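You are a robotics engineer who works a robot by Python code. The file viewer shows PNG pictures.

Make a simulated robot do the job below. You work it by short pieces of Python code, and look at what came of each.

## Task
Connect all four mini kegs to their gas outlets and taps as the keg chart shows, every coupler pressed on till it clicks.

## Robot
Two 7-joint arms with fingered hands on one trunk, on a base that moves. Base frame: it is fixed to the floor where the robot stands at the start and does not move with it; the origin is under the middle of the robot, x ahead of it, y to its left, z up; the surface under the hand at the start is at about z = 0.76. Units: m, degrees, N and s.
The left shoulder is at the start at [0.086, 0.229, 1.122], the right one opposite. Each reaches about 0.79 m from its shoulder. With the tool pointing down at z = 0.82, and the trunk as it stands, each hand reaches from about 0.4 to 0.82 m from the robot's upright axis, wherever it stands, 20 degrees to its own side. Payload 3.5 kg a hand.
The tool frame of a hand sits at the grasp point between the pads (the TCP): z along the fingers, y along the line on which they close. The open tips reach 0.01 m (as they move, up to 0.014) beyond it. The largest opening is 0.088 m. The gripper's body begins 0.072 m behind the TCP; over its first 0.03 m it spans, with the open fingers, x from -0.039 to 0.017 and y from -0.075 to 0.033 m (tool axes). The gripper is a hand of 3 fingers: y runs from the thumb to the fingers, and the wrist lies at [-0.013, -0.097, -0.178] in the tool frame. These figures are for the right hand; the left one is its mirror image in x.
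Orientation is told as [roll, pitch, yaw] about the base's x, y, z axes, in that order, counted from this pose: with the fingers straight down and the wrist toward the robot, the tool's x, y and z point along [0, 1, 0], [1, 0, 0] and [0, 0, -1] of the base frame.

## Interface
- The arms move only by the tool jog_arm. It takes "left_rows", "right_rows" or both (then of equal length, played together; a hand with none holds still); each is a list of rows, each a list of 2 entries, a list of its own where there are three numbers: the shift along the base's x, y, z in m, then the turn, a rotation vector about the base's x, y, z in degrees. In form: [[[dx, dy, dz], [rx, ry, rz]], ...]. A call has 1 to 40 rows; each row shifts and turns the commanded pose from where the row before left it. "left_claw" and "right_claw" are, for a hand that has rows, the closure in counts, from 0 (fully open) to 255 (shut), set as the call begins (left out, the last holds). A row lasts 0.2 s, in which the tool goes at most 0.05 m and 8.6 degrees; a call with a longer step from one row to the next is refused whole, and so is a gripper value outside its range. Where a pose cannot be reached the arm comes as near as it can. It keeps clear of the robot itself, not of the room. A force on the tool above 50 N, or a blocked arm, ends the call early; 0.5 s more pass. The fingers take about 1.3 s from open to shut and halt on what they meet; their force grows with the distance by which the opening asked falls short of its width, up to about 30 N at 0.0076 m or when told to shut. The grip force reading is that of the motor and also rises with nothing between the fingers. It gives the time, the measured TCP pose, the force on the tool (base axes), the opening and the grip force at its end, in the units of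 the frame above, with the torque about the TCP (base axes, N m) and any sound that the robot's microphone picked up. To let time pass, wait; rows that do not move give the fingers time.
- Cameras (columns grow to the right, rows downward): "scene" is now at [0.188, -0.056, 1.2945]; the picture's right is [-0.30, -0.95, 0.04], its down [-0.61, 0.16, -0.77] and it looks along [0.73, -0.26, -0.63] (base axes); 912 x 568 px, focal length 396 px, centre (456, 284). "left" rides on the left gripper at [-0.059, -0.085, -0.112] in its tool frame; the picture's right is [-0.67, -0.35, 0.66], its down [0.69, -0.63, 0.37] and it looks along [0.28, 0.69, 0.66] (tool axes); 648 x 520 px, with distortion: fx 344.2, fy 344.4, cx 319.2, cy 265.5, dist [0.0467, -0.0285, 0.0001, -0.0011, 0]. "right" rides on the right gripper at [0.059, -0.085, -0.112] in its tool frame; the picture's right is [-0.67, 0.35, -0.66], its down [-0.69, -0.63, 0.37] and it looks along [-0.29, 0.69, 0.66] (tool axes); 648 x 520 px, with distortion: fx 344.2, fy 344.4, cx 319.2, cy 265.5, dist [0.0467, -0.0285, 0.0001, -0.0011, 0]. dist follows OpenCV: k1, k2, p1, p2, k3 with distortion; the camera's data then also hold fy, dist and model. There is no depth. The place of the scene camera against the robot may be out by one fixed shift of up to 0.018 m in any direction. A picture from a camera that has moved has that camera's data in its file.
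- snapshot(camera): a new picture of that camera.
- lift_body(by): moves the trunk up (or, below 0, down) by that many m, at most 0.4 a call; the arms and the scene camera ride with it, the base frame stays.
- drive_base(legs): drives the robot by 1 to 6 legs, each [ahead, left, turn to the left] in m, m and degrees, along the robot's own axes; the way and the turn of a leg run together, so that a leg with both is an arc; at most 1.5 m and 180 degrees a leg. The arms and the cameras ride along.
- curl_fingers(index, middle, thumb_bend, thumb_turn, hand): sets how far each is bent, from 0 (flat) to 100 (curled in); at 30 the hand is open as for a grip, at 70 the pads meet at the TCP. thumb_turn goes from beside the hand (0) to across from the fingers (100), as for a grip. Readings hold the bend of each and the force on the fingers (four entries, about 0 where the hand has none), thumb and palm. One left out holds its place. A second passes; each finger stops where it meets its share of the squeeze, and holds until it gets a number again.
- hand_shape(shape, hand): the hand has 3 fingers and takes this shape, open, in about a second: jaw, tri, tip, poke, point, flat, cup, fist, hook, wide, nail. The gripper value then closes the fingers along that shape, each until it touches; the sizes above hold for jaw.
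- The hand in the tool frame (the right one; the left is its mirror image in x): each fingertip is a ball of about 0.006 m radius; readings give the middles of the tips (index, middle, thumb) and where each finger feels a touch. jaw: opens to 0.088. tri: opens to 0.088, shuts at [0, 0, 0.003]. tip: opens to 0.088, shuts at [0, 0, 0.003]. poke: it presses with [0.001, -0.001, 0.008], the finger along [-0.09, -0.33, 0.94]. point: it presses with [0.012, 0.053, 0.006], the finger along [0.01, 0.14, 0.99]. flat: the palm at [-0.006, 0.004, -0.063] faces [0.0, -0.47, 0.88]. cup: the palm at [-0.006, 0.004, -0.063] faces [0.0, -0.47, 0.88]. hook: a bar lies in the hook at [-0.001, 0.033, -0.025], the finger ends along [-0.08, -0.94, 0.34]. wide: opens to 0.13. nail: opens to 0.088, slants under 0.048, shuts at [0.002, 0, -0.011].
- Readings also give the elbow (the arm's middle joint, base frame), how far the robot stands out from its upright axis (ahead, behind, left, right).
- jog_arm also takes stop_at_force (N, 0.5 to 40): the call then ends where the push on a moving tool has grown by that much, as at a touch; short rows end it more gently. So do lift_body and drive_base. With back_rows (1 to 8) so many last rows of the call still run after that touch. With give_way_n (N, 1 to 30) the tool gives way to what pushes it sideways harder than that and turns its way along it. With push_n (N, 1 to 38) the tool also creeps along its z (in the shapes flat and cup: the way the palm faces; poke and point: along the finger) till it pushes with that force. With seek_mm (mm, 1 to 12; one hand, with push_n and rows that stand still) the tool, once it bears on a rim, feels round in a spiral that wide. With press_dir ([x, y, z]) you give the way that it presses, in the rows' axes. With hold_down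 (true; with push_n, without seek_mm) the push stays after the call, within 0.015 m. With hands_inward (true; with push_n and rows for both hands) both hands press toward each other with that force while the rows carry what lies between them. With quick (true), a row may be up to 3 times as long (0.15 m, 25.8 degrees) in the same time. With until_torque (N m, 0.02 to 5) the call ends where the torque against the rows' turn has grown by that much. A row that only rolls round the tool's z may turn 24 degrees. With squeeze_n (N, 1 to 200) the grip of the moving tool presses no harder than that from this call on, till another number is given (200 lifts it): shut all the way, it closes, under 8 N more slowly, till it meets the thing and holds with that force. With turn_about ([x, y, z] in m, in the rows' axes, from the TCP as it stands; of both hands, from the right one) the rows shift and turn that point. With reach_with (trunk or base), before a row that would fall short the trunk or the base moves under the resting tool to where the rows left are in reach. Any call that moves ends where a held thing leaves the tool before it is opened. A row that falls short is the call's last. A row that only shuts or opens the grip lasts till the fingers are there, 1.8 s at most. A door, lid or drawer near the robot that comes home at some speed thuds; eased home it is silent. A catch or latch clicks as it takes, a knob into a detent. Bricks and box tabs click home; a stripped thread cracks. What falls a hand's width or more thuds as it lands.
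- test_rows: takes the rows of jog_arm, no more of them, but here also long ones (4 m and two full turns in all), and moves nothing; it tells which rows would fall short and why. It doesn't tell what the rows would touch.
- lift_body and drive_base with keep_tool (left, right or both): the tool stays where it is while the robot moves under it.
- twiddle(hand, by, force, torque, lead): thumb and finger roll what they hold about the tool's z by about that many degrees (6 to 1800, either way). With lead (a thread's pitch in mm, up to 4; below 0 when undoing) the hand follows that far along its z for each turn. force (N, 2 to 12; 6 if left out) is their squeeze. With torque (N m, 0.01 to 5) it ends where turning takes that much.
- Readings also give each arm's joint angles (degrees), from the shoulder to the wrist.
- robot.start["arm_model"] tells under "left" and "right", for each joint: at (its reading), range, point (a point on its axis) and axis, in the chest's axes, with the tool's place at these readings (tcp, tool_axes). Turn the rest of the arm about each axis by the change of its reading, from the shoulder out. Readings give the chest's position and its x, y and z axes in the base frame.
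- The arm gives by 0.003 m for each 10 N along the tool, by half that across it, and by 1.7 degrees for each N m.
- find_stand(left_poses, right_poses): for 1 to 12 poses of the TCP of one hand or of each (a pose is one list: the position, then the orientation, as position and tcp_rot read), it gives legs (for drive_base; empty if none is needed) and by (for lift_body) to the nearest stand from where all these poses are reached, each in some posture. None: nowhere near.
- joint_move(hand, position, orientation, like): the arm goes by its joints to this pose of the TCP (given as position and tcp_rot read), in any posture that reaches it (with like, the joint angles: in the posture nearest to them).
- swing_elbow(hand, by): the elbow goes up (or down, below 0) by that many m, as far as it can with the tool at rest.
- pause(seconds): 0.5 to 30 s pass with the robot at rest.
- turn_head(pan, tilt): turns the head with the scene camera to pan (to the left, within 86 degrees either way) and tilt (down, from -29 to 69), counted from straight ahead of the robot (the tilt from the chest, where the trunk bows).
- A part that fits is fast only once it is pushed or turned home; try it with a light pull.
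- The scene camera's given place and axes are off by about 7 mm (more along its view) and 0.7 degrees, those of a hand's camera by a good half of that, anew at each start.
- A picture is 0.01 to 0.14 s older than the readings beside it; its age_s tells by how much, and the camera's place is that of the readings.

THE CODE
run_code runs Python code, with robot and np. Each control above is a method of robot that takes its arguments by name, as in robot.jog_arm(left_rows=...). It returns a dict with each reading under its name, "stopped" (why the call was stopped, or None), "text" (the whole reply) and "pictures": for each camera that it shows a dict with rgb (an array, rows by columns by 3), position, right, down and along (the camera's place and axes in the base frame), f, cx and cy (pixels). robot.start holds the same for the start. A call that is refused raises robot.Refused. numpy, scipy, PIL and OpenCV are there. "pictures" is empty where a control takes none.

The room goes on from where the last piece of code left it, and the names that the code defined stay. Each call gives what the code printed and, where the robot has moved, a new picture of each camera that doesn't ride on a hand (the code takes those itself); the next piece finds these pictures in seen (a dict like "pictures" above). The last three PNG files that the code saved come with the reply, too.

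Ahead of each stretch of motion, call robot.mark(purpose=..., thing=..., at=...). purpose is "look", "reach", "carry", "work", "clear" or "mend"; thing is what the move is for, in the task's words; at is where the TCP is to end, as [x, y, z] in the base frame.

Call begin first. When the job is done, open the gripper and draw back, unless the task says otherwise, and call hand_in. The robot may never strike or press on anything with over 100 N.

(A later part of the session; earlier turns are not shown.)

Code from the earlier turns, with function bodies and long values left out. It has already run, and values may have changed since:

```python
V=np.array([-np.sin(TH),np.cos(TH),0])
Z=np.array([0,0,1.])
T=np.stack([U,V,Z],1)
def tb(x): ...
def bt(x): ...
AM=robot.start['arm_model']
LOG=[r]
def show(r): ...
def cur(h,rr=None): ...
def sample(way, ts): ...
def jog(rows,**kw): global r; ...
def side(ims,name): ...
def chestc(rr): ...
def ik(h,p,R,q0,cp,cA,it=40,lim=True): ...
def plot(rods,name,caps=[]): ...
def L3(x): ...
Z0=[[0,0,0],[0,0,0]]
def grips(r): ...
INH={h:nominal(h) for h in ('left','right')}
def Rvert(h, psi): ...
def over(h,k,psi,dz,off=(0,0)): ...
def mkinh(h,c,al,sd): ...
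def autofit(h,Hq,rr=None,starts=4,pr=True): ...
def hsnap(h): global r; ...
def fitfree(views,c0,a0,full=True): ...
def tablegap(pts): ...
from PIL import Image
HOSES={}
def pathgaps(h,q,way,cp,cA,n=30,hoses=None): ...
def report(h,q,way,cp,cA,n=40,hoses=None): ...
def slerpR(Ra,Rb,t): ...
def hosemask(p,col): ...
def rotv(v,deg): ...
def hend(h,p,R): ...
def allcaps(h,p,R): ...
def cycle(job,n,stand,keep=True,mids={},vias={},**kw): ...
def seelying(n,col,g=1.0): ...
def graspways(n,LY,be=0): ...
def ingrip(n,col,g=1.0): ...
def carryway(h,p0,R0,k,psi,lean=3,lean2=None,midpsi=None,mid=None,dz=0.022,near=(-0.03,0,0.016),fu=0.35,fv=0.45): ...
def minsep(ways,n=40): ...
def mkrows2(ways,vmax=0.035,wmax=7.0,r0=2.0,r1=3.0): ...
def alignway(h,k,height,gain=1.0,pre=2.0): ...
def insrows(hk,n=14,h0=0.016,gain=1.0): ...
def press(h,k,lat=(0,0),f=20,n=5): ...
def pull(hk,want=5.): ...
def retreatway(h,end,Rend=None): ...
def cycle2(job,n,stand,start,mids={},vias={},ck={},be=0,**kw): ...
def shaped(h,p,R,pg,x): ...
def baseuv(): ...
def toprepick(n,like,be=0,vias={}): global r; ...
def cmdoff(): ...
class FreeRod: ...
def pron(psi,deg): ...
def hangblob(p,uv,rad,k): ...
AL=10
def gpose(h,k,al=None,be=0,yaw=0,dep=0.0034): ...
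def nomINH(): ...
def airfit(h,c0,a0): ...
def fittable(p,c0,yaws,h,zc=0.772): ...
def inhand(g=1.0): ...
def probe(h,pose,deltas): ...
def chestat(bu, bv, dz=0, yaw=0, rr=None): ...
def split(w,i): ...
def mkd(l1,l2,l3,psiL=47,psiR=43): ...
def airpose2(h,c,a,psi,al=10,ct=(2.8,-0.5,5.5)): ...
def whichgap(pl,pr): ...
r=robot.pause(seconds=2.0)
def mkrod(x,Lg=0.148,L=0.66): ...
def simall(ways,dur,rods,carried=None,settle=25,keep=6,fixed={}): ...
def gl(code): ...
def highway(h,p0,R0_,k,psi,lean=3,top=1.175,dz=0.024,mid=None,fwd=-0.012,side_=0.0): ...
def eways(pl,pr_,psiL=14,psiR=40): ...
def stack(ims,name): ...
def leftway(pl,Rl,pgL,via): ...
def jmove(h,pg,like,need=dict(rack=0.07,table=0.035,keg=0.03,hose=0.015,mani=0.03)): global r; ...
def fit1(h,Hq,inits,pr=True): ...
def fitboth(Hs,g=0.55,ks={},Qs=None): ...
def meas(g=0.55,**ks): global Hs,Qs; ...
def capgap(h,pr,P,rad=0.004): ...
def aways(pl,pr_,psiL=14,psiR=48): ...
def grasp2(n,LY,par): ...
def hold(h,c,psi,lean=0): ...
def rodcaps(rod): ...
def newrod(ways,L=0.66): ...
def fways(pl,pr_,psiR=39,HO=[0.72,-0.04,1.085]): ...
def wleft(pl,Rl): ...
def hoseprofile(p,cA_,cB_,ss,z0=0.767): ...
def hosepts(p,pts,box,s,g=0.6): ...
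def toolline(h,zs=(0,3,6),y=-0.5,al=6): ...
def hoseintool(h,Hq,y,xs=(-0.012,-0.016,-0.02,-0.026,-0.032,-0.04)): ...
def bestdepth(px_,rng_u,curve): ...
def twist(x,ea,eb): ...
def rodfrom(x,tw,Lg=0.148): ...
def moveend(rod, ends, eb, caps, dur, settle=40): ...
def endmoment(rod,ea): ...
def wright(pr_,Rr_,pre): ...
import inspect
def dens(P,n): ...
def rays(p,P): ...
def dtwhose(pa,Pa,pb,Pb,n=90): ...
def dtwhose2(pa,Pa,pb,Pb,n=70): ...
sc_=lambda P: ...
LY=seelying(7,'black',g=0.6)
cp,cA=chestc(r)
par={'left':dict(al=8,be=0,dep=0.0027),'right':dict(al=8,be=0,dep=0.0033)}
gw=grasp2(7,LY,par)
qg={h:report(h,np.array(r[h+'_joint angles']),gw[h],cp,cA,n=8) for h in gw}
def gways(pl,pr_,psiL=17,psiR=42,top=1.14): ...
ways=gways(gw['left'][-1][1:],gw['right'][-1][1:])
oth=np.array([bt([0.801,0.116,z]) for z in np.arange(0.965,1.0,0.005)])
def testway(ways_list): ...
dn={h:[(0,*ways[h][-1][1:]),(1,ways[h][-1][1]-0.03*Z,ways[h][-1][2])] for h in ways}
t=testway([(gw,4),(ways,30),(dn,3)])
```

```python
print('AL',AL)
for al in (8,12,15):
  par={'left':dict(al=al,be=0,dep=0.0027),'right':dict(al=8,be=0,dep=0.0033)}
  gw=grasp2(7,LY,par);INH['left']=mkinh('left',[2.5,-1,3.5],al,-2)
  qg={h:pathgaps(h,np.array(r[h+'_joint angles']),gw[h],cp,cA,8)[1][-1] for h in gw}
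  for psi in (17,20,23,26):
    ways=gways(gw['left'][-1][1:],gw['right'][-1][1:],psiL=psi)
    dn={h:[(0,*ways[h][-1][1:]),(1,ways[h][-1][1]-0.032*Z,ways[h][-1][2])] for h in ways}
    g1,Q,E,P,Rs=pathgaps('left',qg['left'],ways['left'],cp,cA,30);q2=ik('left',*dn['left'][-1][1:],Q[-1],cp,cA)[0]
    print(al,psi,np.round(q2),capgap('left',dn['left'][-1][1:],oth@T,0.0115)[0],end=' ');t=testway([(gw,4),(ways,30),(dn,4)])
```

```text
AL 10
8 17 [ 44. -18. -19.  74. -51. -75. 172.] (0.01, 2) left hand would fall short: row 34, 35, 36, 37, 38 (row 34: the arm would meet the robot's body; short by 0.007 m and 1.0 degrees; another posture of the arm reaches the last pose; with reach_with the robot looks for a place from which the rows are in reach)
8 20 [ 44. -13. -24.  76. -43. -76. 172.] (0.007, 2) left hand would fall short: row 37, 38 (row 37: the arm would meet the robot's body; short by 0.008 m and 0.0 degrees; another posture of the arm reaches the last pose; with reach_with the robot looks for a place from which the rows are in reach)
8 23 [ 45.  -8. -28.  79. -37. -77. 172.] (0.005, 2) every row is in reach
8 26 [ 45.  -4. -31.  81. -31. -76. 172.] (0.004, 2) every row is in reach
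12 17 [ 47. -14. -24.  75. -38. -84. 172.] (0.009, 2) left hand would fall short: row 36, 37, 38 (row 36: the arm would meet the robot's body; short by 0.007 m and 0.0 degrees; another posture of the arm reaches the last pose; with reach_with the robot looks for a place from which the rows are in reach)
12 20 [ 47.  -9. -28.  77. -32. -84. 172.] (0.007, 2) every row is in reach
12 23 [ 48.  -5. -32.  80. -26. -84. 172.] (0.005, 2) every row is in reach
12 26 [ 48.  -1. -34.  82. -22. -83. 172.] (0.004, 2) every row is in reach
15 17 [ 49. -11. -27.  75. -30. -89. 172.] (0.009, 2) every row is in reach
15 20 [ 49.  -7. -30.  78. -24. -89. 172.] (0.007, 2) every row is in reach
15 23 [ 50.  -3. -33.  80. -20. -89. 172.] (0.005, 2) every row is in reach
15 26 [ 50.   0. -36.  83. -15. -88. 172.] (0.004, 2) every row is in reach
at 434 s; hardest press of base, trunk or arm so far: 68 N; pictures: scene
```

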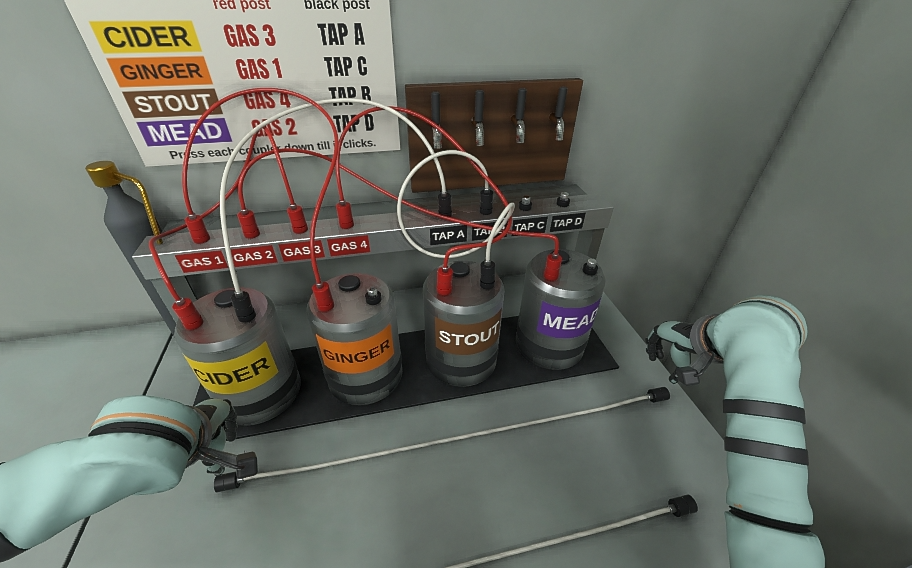

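```python
par={'left':dict(al=13,be=0,dep=0.0028),'right':dict(al=9,be=0,dep=0.0033)}
gw=grasp2(7,LY,par)
robot.mark(purpose='reach',thing='black couplers of the Ginger tap line',at=L3(gw['right'][-1][1]))
rows=mkrows2(gw,vmax=0.016,wmax=4,r1=4);print(len(rows['left_rows']))
jog(rows,left_claw=155,right_claw=155);show(r);grips(r)
ingrip(7,'black',g=0.6);o=cmdoff()
```

```text
8
t 436.1 stopped None
left uvz [0.6616 0.2793 0.7735] rot [13.2, 0.1, -17.5] F [ 0.2 -0.9 -0.4] open 0.0318 grip 0.1 elbow [0.394 0.502 1.004] q [47.4, 49.4, -60.5, 106.4, 45.7, -92.2, 93.2]
right uvz [ 0.663  -0.416   0.7747] rot [-8.6, -0.2, -16.7] F [ 0.6 -0.8  0. ] open 0.0344 grip 0.0 elbow [ 0.298 -0.274  0.885] q [21.4, 21.6, 30.0, 90.0, 46.6, -87.4, -1.7]
   left joints allow a turn about the tool's z of: [170.0, -100.0]
   right joints allow a turn about the tool's z of: [140.0, -80.0]
   trunk travel left (down, up): [-0.229, 0.226]
   robot x, y, heading: [0.1597, 0.0372, -17.5]
   stands out: [0.574, 0.257, 0.475, 0.538]
   chest position: [0.1856, 0.008, 1.1539]
   hardest press of base, trunk or arm so far: 68 N
   stops so far: 3
left open 0.0318 ff [0.0, 0.0, 0.0, 0.1, 0.0, 0.0] tips [[-0.0046, 0.0231, 0.0042], [0.0089, 0.023, 0.0037], [0.0002, -0.0244, 0.0035]] touch None
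right open 0.0344 ff [0.0, 0.0, 0.0, 0.0, 0.1, 0.0] tips [[0.0048, 0.0245, 0.0032], [-0.0089, 0.0236, 0.0026], [0.0, -0.0236, 0.0031]] touch None
left settled - reading mm [2.2 0.3 1.4] deg 0.21
left coupler in tool by pose [ 1.2 -2.3  3.2] F [ 0.2 -0.9 -0.4]
right settled - reading mm [ 2.  -0.2  1.1] deg 0.11
right coupler in tool by pose [-2.6 -2.2  4.3] F [ 0.6 -0.8  0. ]
left aim - actual mm [-1.8 -0.8 -0.9]
right aim - actual mm [-1.6 -0.4 -1.8]
at 436 s; hardest press of base, trunk or arm so far: 68 N; pictures: scene, a.png
```

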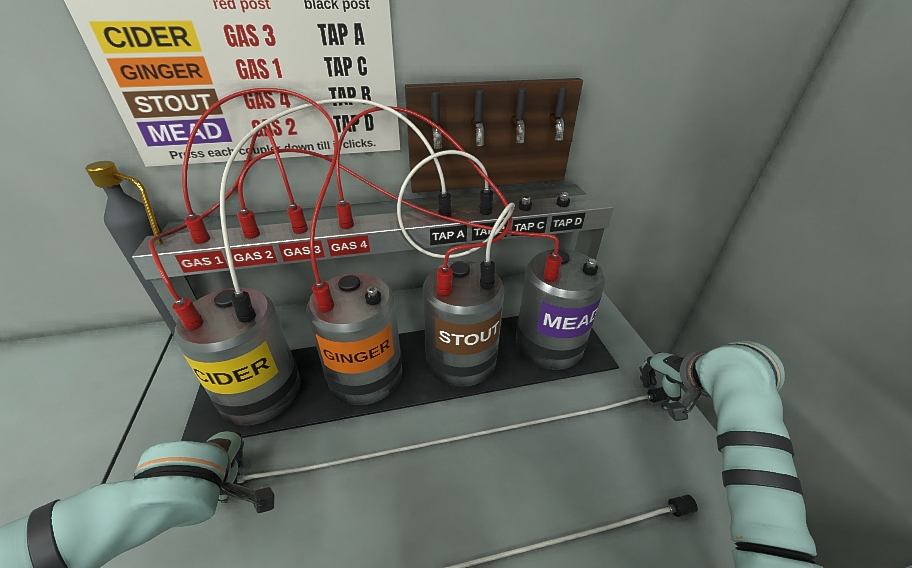

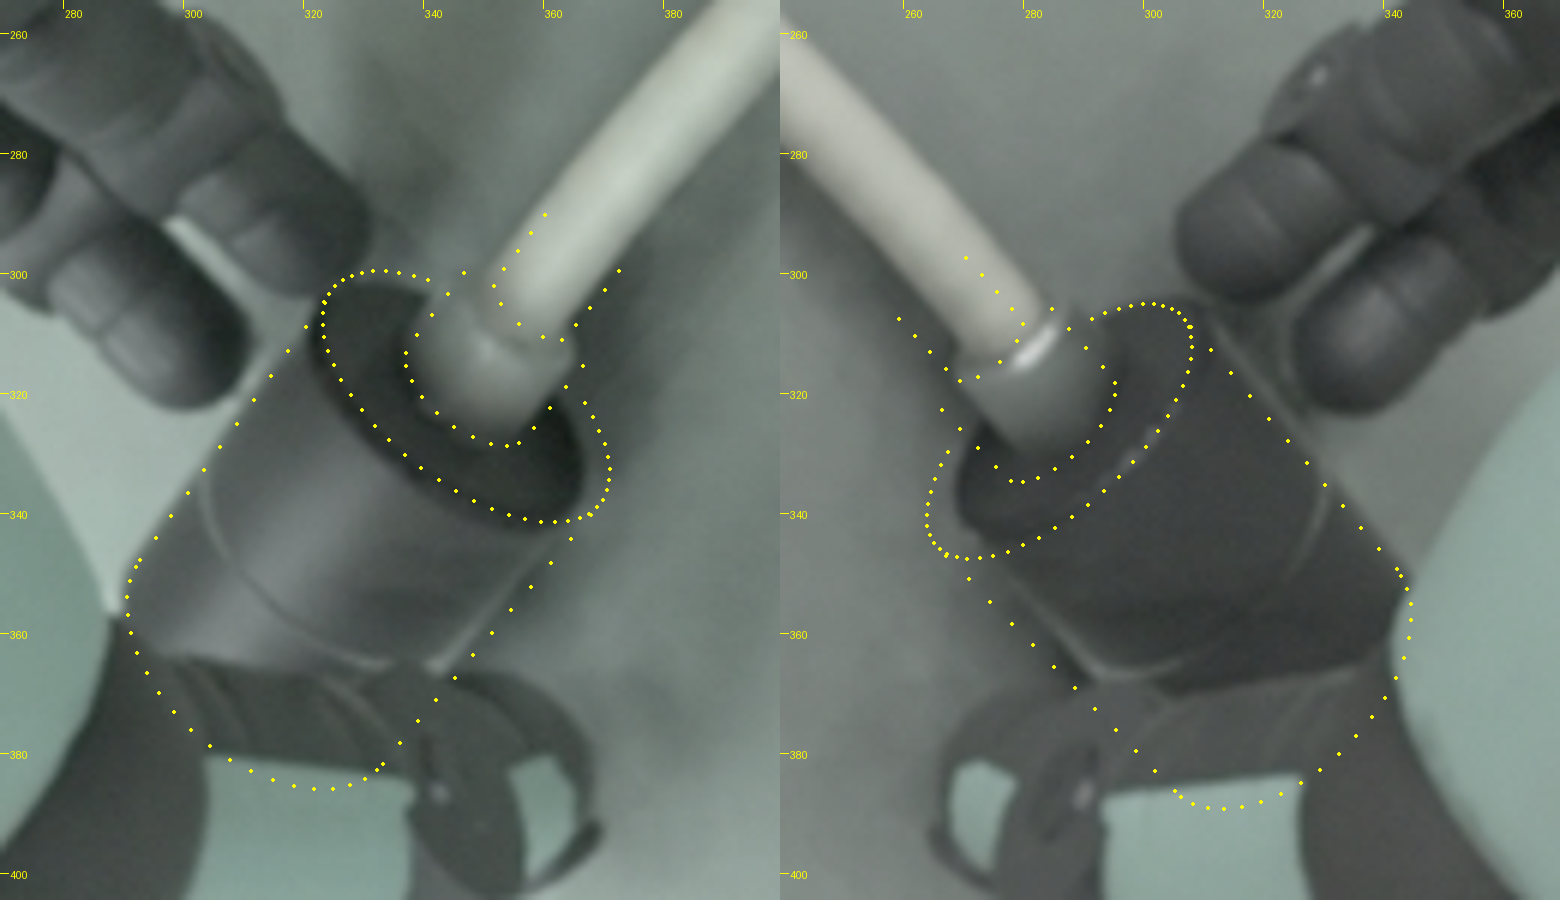

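```python
ims=[]
for h in ('left','right'):
    Hq=globals()['H'+h];p,R=cur(h);(c,a,_,_),x=LY[h]
    c_,a_=fitfree([Hq],c,-a);print(h,np.round(R.T@(c_-p)*1000,1),np.round(R.T@a_,3));ims.append(Image.open('a.png').copy())
    pr_,Rr_=cur(h,LOG[-1]);print('   by jog reading',np.round(Rr_.T@(c-pr_)*1000,1))
    o_=R.T@(Hq['position']-p);ct=R.T@(c_-p);dr=(ct-o_)/np.linalg.norm(ct-o_)
    for zz in (2.5,3.5,4.5): print('      on ray',np.round((ct+dr*(zz/1000-ct[2])/dr[2])*1000,1))
side(ims,'a.png')
```

```text
centre [0.6648 0.2853 0.769 ] toward hose [-0.004 -1.     0.022] [-192.9 -192.9 -173.7 -152.4 -121.8]
left [4.2 1.  7. ] [-0.969 -0.009 -0.248]
   by jog reading [ 1.8 -0.1  2. ]
      on ray [ 1.7 -2.3  2.5]
      on ray [ 2.2 -1.6  3.5]
      on ray [ 2.8 -0.8  4.5]
centre [ 0.6673 -0.4215  0.7681] toward hose [ 0.221  0.943 -0.25 ] [-151.9 -150.3 -150.3 -150.3 -149.8]
right [-4.2  2.1  8.5] [0.966 0.237 0.108]
   by jog reading [-3.  -0.2  3.2]
      on ray [-1.  -2.1  2.5]
      on ray [-1.5 -1.4  3.5]
      on ray [-2.  -0.7  4.5]
at 436 s; hardest press of base, trunk or arm so far: 68 N; pictures: a.png
```

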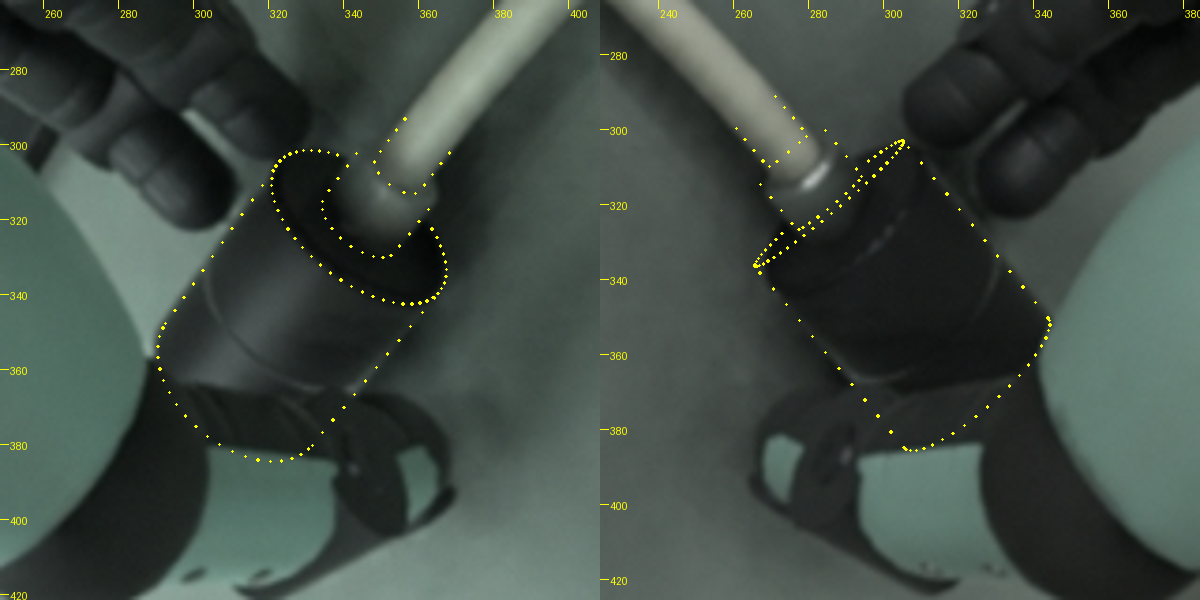

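```python
jog({'left_rows':[Z0]*7,'right_rows':[Z0]*7},left_claw=255,right_claw=255,squeeze_n=20);grips(r);print(tb(r['left_ft_force']),tb(r['right_ft_force']))
Hs={h:hsnap(h) for h in ('left','right')};fitboth(Hs,0.55)
```

```text
left open 0.015 ff [12.9, 6.1, 0.0, 0.0, 19.1, 0.1] tips [[-0.0059, 0.013, 0.0029], [0.0102, 0.0148, 0.003], [-0.0002, -0.016, 0.0029]] touch [[-0.0057, 0.0098, 0.0031], [0.0103, 0.0114, 0.0044], [-0.0002, -0.0123, 0.0035]]
right open 0.0166 ff [12.2, 6.8, 0.0, 0.1, 18.5, 0.0] tips [[0.0035, 0.014, 0.0027], [-0.0095, 0.0138, 0.0033], [0.0003, -0.0151, 0.0017]] touch [[0.0042, 0.011, 0.0036], [-0.0088, 0.0108, 0.0041], [0.0003, -0.0126, 0.0017]]
[-0.1479603   0.79253249  0.7       ] [-0.4418712   0.06891907  0.3       ]
left settled - reading mm [2.2 0.3 1.2] deg 0.22
right settled - reading mm [ 2.1 -0.2  1.2] deg 0.13
  left 140.0 (144.1) [ 1.1 -0.6  1.1] alpha 13.5 side -3.8 tilt [ -3.5 -57.2] scale 0.996
  left 140.0 (144.3) [ 1.1 -0.6  1.1] alpha 13.6 side -3.8 tilt [ -3.5 -57.2] scale 0.994
  left 139.8 (145.1) [ 0.9 -0.6  1.2] alpha 14.3 side -4.0 tilt [ -3.7 -57.2] scale 0.990
  right 116.4 (118.2) [-3.9 -0.7  3.7] alpha 9.6 side 2.3 tilt [ 1.3 57.3] scale 0.996
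  right 115.9 (117.1) [-2.9 -0.6  3.2] alpha 7.9 side 2.6 tilt [ 1.6 57.3] scale 0.992
  right 115.4 (116.7) [-2.8 -0.7  2.9] alpha 7.9 side 2.6 tilt [ 1.5 57.3] scale 0.992
at 438 s; hardest press of base, trunk or arm so far: 68 N; pictures: scene, a.png
```

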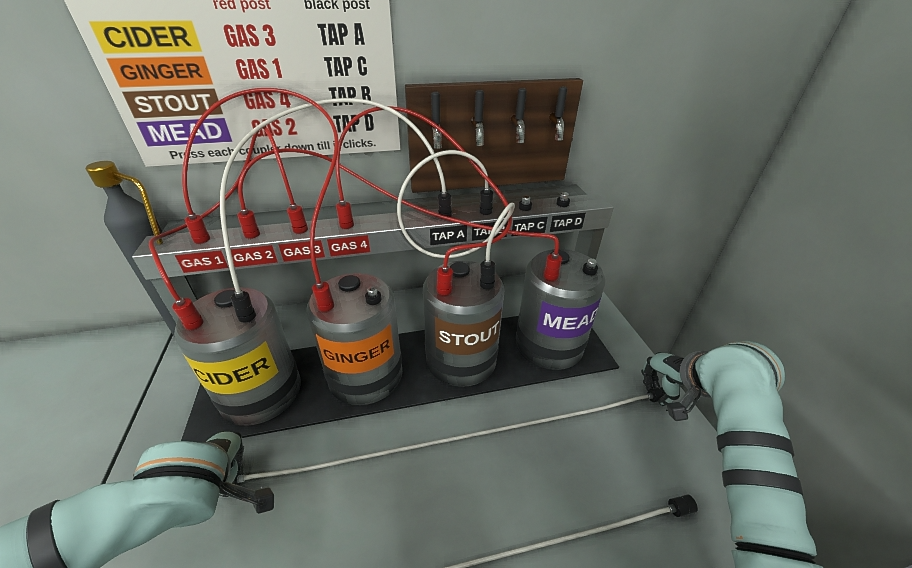

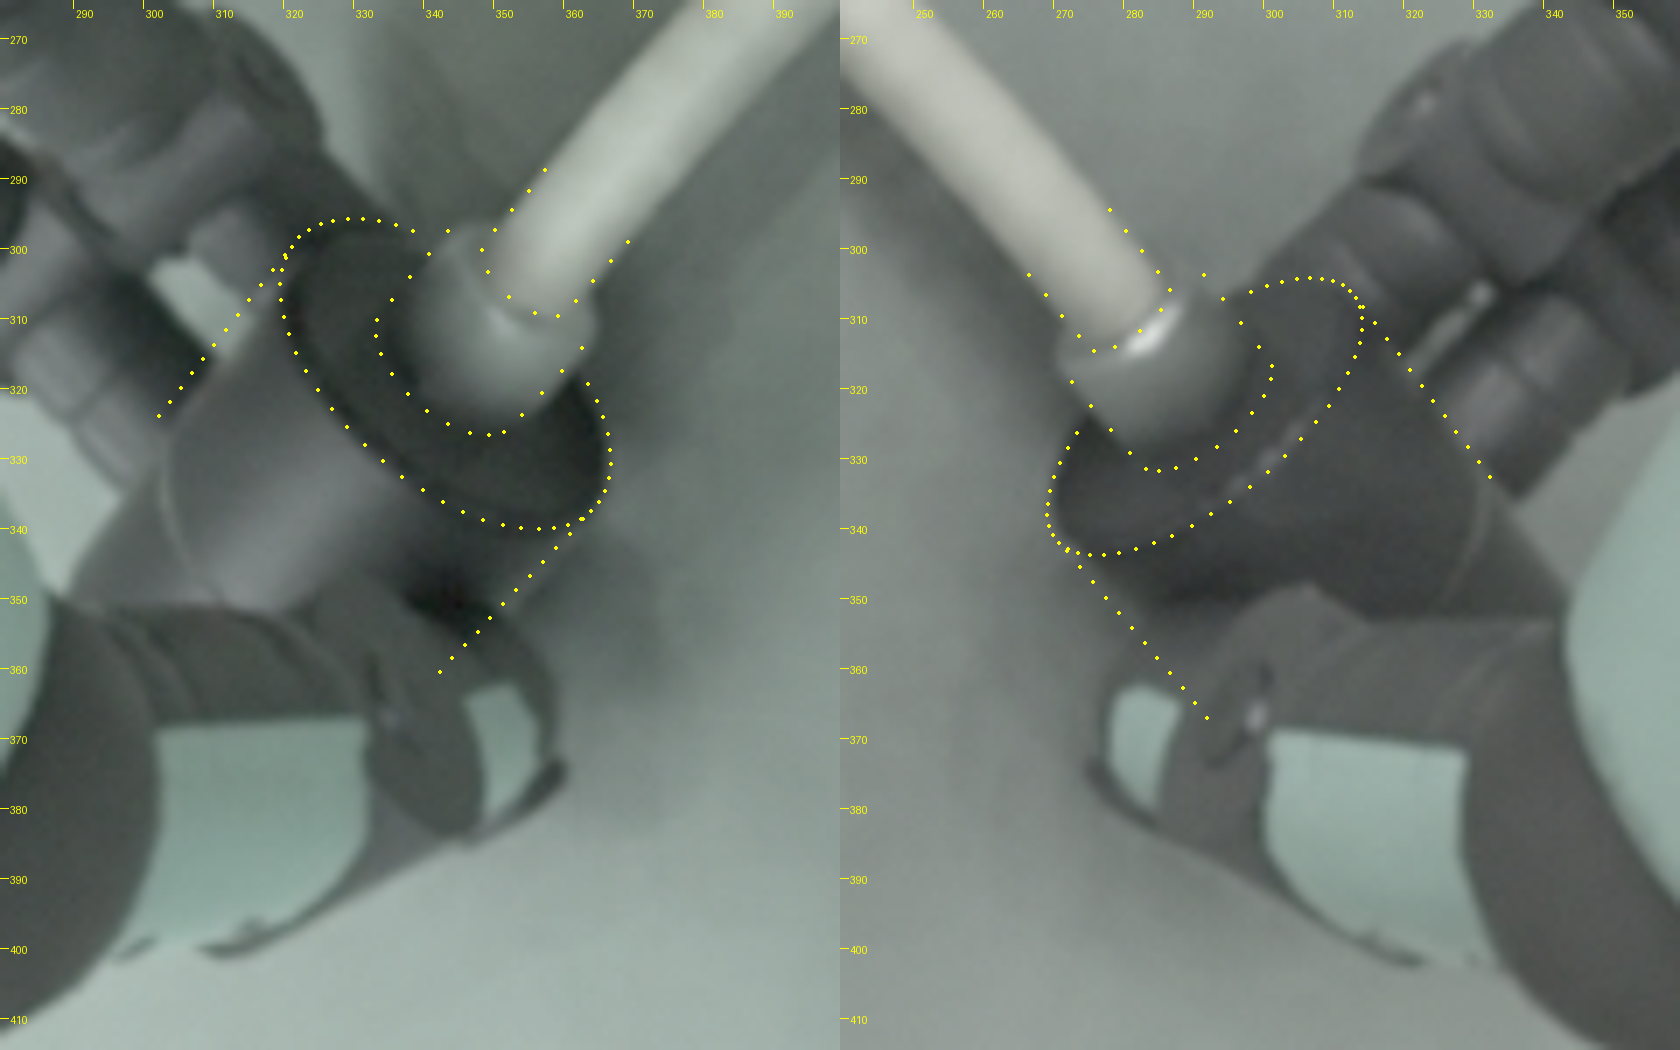

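```python
for x in LOG:
    if 'left_opening' in x and 0.008<x['left_opening']<0.02 and x['left_finger_force']>8 and x.get('left_touch'):
        t=np.array(x['left_fingertips'])*1000;tc=[None if not a else round(a[2]*1000,1) for a in x['left_touch']]
        f=x['left_finger forces']
        print(x['t'],x['left_opening'],[f[0],f[1],f[4]],np.round(t[:,1:].ravel(),1),tc, 'z %.4f'%x['left_position'][2],x['left_tcp_rot'][0])
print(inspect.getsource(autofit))
```

```text
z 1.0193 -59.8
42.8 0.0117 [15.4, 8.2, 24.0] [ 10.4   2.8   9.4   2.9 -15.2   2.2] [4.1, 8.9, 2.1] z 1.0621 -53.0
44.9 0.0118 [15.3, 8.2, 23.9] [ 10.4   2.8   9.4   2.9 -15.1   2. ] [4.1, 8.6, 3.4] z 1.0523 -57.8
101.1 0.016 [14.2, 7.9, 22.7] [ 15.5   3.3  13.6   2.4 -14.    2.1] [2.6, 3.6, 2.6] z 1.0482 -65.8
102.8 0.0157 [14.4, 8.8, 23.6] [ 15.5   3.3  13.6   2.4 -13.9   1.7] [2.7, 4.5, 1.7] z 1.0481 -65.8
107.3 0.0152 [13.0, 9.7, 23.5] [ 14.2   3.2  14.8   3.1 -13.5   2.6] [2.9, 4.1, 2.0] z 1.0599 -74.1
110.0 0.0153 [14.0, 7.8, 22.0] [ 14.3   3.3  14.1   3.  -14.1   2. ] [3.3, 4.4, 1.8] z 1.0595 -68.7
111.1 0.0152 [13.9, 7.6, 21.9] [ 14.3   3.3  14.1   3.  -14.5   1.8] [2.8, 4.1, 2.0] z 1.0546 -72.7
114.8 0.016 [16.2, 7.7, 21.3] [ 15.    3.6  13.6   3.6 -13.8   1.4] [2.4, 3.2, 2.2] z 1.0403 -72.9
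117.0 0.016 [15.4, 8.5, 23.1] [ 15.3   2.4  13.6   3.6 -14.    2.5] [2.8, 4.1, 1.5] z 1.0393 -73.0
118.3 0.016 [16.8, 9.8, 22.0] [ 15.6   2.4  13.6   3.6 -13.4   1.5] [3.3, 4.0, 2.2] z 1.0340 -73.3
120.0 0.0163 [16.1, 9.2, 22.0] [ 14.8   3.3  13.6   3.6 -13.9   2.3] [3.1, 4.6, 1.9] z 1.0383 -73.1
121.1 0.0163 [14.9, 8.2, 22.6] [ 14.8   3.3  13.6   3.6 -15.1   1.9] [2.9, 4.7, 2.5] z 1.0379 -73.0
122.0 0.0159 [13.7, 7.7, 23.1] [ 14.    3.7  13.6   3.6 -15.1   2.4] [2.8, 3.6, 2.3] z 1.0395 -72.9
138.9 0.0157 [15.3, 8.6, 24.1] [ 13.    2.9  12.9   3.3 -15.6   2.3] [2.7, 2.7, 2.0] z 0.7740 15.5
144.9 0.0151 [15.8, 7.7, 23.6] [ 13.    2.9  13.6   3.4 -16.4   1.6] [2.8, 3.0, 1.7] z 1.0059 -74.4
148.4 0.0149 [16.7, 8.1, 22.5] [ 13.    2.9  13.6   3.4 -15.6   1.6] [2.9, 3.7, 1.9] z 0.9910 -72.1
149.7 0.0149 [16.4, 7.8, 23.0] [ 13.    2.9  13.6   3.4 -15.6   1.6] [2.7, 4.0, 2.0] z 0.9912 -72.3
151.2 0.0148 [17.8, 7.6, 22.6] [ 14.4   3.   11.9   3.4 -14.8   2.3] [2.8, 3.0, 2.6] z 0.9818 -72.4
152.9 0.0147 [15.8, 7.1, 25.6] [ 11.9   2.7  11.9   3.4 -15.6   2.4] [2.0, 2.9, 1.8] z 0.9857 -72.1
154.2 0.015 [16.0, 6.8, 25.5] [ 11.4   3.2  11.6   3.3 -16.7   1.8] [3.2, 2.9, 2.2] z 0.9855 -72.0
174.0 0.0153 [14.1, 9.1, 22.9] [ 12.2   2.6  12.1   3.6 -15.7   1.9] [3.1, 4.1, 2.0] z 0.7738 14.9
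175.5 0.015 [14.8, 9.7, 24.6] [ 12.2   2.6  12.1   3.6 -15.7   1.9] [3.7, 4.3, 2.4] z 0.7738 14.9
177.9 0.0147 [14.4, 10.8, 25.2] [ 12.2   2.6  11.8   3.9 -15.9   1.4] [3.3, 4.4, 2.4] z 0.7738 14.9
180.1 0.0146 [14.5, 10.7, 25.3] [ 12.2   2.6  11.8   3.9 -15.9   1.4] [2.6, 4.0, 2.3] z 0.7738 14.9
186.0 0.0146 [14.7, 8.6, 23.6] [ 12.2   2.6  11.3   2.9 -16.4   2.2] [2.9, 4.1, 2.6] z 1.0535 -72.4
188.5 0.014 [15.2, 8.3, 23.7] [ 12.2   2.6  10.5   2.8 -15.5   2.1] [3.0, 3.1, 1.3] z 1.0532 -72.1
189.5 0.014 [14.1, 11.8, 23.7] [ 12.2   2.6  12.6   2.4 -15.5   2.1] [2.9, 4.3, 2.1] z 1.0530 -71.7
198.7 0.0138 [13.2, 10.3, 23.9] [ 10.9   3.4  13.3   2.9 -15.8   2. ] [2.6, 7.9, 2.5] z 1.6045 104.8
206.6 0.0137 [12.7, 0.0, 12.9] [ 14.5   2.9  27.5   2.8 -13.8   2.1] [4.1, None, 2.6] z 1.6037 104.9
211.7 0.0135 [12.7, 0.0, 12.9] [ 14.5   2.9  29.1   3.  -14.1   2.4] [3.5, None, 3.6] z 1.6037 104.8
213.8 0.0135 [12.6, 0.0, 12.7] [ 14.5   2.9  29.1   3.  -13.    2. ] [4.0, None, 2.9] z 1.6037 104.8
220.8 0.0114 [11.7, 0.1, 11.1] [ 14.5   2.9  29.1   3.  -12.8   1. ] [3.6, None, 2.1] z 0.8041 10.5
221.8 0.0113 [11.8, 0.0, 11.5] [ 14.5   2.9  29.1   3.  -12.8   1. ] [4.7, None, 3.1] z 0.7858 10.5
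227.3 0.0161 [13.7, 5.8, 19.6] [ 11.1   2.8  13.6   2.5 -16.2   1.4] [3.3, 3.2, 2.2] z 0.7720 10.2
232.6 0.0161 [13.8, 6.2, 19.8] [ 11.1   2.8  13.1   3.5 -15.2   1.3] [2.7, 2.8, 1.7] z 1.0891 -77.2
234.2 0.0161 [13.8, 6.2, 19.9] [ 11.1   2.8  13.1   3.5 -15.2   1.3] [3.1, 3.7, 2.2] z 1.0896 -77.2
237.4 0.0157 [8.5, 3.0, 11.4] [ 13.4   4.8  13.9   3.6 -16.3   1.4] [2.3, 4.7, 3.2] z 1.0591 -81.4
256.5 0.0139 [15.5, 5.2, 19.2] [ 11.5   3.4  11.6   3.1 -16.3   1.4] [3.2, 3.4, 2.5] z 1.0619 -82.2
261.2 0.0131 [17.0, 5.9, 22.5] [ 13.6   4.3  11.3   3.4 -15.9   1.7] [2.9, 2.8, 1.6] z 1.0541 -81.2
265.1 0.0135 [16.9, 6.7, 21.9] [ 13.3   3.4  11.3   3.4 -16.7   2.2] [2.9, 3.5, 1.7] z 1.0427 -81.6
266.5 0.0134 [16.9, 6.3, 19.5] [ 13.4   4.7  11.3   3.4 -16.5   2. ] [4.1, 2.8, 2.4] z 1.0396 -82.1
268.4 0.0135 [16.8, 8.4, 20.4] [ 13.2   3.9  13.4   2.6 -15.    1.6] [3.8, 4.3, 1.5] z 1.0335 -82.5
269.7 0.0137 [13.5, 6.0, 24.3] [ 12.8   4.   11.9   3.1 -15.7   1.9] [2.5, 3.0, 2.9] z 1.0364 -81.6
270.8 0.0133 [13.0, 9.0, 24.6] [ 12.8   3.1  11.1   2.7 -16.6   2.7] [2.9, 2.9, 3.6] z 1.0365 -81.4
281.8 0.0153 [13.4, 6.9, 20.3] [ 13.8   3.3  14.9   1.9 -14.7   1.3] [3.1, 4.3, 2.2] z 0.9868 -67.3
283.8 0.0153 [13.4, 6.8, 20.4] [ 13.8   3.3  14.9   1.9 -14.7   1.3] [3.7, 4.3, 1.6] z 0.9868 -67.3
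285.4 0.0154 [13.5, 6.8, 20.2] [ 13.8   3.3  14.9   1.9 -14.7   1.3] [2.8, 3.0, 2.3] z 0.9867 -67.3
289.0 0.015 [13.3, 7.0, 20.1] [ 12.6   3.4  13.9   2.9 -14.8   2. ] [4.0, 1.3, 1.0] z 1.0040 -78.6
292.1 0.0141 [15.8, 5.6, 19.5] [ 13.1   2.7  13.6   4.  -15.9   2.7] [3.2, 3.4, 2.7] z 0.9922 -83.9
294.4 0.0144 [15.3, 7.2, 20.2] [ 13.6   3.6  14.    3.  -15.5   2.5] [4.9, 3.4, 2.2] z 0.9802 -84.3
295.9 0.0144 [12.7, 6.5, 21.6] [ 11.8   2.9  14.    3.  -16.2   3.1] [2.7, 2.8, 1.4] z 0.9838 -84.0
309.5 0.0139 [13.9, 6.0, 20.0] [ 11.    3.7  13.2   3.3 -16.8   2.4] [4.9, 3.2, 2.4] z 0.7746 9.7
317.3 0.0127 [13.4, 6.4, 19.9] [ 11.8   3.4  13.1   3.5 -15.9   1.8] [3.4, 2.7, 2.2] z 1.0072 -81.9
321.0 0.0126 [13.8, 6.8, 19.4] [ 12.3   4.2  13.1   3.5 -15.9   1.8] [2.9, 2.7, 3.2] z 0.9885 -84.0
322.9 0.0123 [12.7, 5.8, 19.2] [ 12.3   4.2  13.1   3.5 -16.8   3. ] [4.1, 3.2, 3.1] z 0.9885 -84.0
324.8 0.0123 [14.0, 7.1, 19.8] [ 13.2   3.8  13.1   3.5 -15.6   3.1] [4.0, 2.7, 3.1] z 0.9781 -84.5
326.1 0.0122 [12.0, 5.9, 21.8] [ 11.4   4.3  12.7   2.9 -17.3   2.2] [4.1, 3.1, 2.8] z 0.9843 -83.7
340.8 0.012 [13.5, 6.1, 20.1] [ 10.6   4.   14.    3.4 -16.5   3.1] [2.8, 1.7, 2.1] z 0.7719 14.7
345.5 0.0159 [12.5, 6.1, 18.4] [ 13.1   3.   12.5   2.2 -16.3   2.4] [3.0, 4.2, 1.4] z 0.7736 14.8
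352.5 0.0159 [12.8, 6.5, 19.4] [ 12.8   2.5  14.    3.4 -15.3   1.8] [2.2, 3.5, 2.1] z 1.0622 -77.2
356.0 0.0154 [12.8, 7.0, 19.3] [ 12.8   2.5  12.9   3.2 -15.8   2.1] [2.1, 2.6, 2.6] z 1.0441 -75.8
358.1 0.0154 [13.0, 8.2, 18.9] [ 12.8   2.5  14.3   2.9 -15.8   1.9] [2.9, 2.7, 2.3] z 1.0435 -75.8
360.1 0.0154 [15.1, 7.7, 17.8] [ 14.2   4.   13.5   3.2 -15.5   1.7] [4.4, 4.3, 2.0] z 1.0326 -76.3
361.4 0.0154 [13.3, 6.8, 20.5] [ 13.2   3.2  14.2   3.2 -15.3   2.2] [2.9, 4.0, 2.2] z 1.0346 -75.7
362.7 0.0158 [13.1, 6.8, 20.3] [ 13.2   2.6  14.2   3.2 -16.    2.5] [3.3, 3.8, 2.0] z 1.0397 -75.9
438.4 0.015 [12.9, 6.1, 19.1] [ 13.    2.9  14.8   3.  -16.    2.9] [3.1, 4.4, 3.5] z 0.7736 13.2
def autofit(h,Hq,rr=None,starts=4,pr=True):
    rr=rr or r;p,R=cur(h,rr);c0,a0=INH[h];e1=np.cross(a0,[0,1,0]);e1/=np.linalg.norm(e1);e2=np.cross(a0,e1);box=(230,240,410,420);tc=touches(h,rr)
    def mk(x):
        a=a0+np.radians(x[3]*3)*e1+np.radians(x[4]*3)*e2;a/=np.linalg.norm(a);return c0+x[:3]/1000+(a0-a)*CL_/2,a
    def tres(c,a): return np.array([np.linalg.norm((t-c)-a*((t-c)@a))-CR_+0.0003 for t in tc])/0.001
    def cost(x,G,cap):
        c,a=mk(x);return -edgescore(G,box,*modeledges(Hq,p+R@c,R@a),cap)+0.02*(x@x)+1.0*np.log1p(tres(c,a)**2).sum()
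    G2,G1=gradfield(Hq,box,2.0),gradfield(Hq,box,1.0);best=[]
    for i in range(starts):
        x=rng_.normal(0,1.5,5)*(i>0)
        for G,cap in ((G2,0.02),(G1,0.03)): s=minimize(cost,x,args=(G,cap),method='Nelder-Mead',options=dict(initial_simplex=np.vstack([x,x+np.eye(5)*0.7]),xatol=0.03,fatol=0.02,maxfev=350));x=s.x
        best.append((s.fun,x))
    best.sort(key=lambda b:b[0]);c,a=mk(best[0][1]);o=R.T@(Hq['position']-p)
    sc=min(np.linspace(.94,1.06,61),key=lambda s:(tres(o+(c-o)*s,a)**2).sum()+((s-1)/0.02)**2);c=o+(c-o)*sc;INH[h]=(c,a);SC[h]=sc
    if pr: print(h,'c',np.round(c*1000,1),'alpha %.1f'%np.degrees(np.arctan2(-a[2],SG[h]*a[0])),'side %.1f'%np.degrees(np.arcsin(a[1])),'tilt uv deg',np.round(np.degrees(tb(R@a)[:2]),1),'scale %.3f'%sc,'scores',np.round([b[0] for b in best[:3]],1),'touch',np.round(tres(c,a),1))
at 438 s; hardest press of base, trunk or arm so far: 68 N; pictures: none, as the robot has not moved
```

```python
INH['left']=mkinh('left',[1.4,-0.8,2.0],13.3,-3);INH['right']=mkinh('right',[-3.2,-0.8,3.3],8.5,1)
cp,cA=chestc(r)
ways=gways(cur('left'),cur('right'),psiL=22,psiR=42)
for h in ways: report(h,np.array(r[h+'_joint angles']),ways[h],cp,cA)
minsep(ways)
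rows=mkrows2(ways,vmax=0.032,wmax=6.5);n=len(rows['left_rows']);print(n)
dn={h:[(0,*ways[h][-1][1:]),(1,ways[h][-1][1]-0.032*Z,ways[h][-1][2])] for h in ways}
t=testway([(ways,32),(dn,4)])
rods={'g':newrod(ways)};tr,caps=simall(ways,n*0.2,rods,carried='g')
plot([x['g'] for x in tr]+[rods['g'].x]+[HOSES['f'][::2]],'a.png',caps)
o5=np.array([bt([0.943,-0.168,z]) for z in np.arange(1.02,1.055,0.005)]);print('gap to TB',capgap('right',dn['right'][-1][1:],o5@T,0.0115));o6=np.array([[0.943,-0.318,z] for z in np.arange(1.012,1.03,0.005)]);print('gap to TD',capgap('right',dn['right'][-1][1:],o6,0.009))
```

```text
left end q [ 52.  -4. -32.  82. -18. -92. 172.] err 0.000 limit margin [109.  19.  87.  11. 109.  54.   0.] {'table': '0.079@1.00', 'handtable': '0.001@0.00', 'rack': '1.000@0.00', 'keg': '0.027@1.00', 'mani': '0.092@1.00', 'hose': '0.013@1.00'}
right end q [ 63.  11.  39.  63.  40. -47.  52.] err 0.000 limit margin [87. 34. 97. 39. 88. 46. 94.] {'table': '0.043@0.18', 'handtable': '0.002@0.00', 'rack': '0.096@0.00', 'keg': '0.055@1.00', 'mani': '0.033@1.00', 'hose': '0.012@1.00'}
hand-hand gap 0.242 TCP span start 0.696 max 0.696
27
every row is in reach
gap to TB [(0.044, 4), (0.053, 5)]
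gap to TD [(0.004, 3), (0.007, 1)]
at 438 s; hardest press of base, trunk or arm so far: 68 N; pictures: scene, a.png
```

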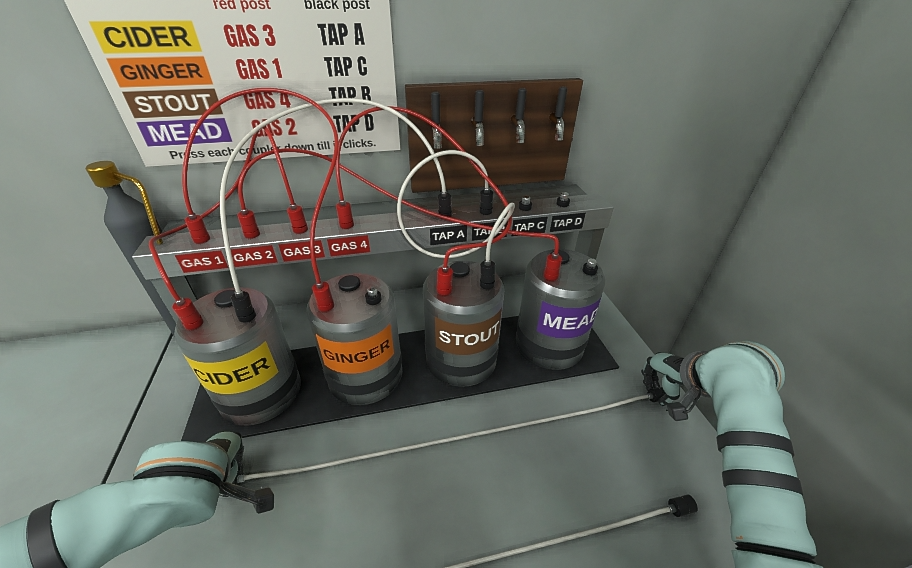

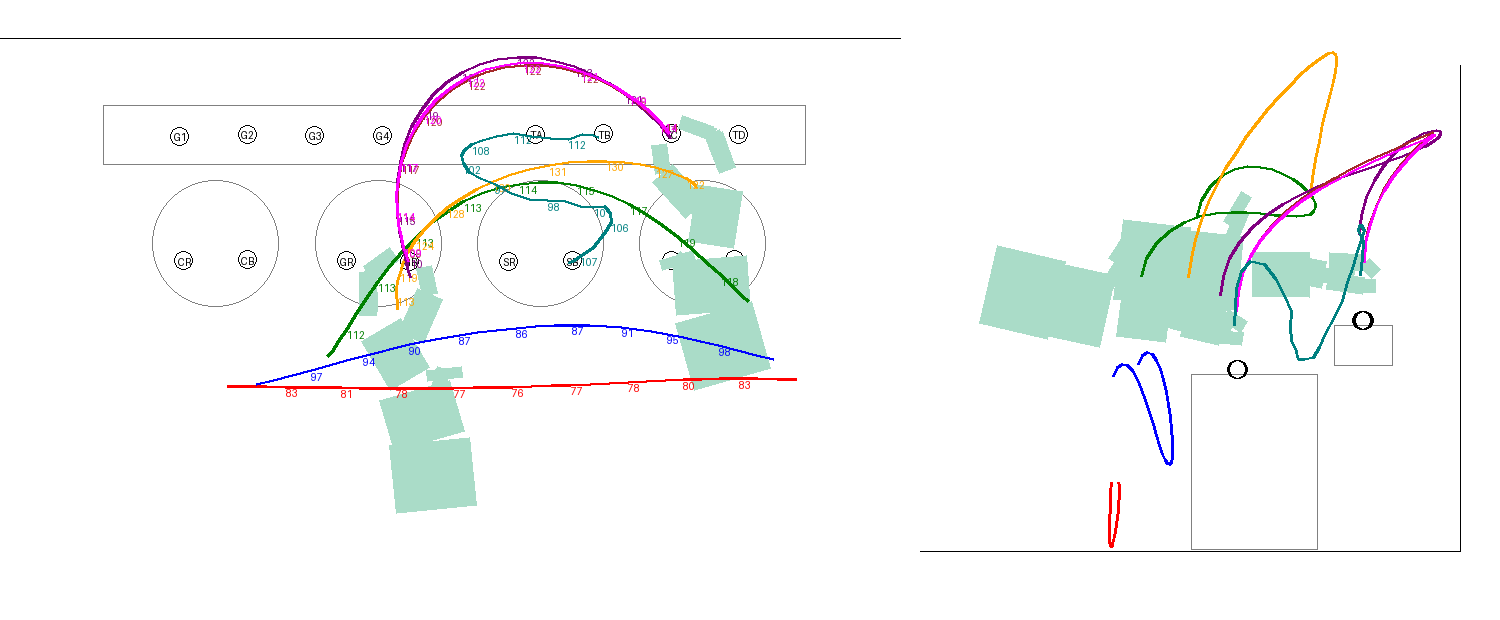

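```python
def gways(pl,pr_,psiL=22,psiR=40,top=1.14,zl=(0.975,1.055),zr=(1.0,1.13),ul=(0.665,0.705),ur=(0.70,0.78),fr=0.55,lean=4):
    pe,Re=over('left','GB',psiL,0.023);s=tb(pl[0]);Rm=rotv(V,lean)@Rvert('left',40)
    wl=[(0,*pl),(0.11,bt([s[0]-0.002,s[1]-0.012,s[2]+0.06]),slerpR(pl[1],Rm,0.05)),(0.35,bt([ul[0],0.225,zl[0]]),slerpR(pl[1],Rm,fr)),(0.56,bt([ul[1],0.125,zl[1]]),Rm),(0.78,pe+T@np.array([-0.04,0.002,0.036]),rotv(V,6)@Rvert('left',psiL+8)),(1,pe,Re)]
    pe,Re=over('right','TC',psiR,0.024);s=tb(pr_[0]);e=tb(pe);Rm=rotv(V,lean)@Rvert('right',psiR+2)
    wr=[(0,*pr_),(0.11,bt([s[0]+0.003,s[1]+0.012,s[2]+0.06]),slerpR(pr_[1],Rm,0.05)),(0.35,bt([ur[0],-0.365,zr[0]]),slerpR(pr_[1],Rm,fr)),(0.56,bt([ur[1],-0.325,zr[1]]),Rm),(0.77,bt([e[0]-0.05,e[1]-0.022,top-0.005]),Rm),(0.89,bt([e[0]-0.006,e[1]-0.002,0.5*(top+e[2])-0.008]),Re),(1,pe,Re)]
    return {'left':wl,'right':wr}
OBS=np.vstack([HOSES[k] for k in 'bdf']+[[(0.802,v_,z) for v_ in (-0.064,-0.134,-0.244,0.116) for z in (0.97,0.99,1.0)]])
def hosegap(ways,dur,keep=25):
    rods={'g':newrod(ways)};tr,caps=simall(ways,dur,rods,carried='g',keep=keep)
    return np.array([np.linalg.norm(x['g'][:,None]-OBS[None],axis=2).min() for x in tr]),np.array([x['g'][15] for x in tr]),tr,caps
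for kw in (dict(),dict(zl=(1.0,1.09),zr=(1.02,1.15),ul=(0.645,0.68),ur=(0.675,0.735),fr=0.5),dict(zl=(1.01,1.11),zr=(1.03,1.16),ul=(0.65,0.69),ur=(0.68,0.75),fr=0.45,lean=0)):
    w=gways(cur('left'),cur('right'),**kw)
    for h in w: report(h,np.array(r[h+'_joint angles']),w[h],cp,cA)
    rows=mkrows2(w,vmax=0.032,wmax=6.5);n=len(rows['left_rows']);g_,m_,tr,caps=hosegap(w,n*0.2)
    print(n,np.round(g_[5:18],3));print(np.round(m_[7:15][:,[0,2]].T,2));t=testway([(w,34)])
```

```text
left end q [ 52.  -4. -32.  82. -18. -92. 172.] err 0.000 limit margin [108.  19.  87.  11. 109.  54.   0.] {'table': '0.079@1.00', 'handtable': '0.001@0.00', 'rack': '1.000@0.00', 'keg': '0.027@1.00', 'mani': '0.092@1.00', 'hose': '0.013@1.00'}
right end q [ 62.  10.  39.  64.  36. -45.  55.] err 0.000 limit margin [87. 32. 97. 38. 90. 47. 95.] {'table': '0.043@0.18', 'handtable': '0.002@0.00', 'rack': '0.096@0.00', 'keg': '0.055@1.00', 'mani': '0.033@1.00', 'hose': '0.008@1.00'}
27 [0.174 0.142 0.112 0.085 0.055 0.049 0.02  0.052 0.105 0.118 0.11  0.105
 0.103]
[[0.71 0.72 0.75 0.75 0.78 0.87 0.86 0.83]
 [0.83 0.86 0.9  0.93 0.98 1.09 1.22 1.27]]
every row is in reach
left end q [ 52.  -4. -32.  82. -18. -92. 172.] err 0.000 limit margin [113.  19.  87.   6. 102.  44.   0.] {'table': '0.079@1.00', 'handtable': '0.001@0.00', 'rack': '1.000@0.00', 'keg': '0.027@1.00', 'mani': '0.092@1.00', 'hose': '0.013@1.00'}
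right end q [ 62.  11.  37.  64.  36. -45.  56.] err 0.000 limit margin [87. 33. 97. 30. 81. 38. 85.] {'table': '0.043@0.18', 'handtable': '0.002@0.00', 'rack': '0.096@0.00', 'keg': '0.055@1.00', 'mani': '0.033@1.00', 'hose': '0.008@1.00'}
28 [0.164 0.134 0.111 0.087 0.054 0.014 0.049 0.119 0.158 0.147 0.129 0.113
 0.103]
[[0.7  0.72 0.75 0.79 0.83 0.84 0.83 0.82]
 [0.85 0.89 0.94 1.01 1.11 1.21 1.27 1.31]]
every row is in reach
left end q [ 52.  -4. -32.  82. -18. -92. 172.] err 0.000 limit margin [113.  19.  87.   7.  99.  47.   0.] {'table': '0.079@1.00', 'handtable': '0.001@0.00', 'rack': '1.000@0.00', 'keg': '0.027@1.00', 'mani': '0.092@1.00', 'hose': '0.013@1.00'}
right end q [ 63.   9.  41.  64.  36. -46.  53.] err 0.000 limit margin [87. 32. 96. 33. 81. 37. 91.] {'table': '0.044@0.18', 'handtable': '0.002@0.00', 'rack': '0.096@0.00', 'keg': '0.055@1.00', 'mani': '0.033@1.00', 'hose': '0.008@1.00'}
29 [0.171 0.141 0.118 0.099 0.077 0.045 0.006 0.103 0.155 0.164 0.145 0.125
 0.11 ]
[[0.69 0.7  0.72 0.76 0.81 0.85 0.83 0.79]
 [0.84 0.88 0.92 0.97 1.05 1.18 1.28 1.33]]
every row is in reach
at 438 s; hardest press of base, trunk or arm so far: 68 N; pictures: scene
```

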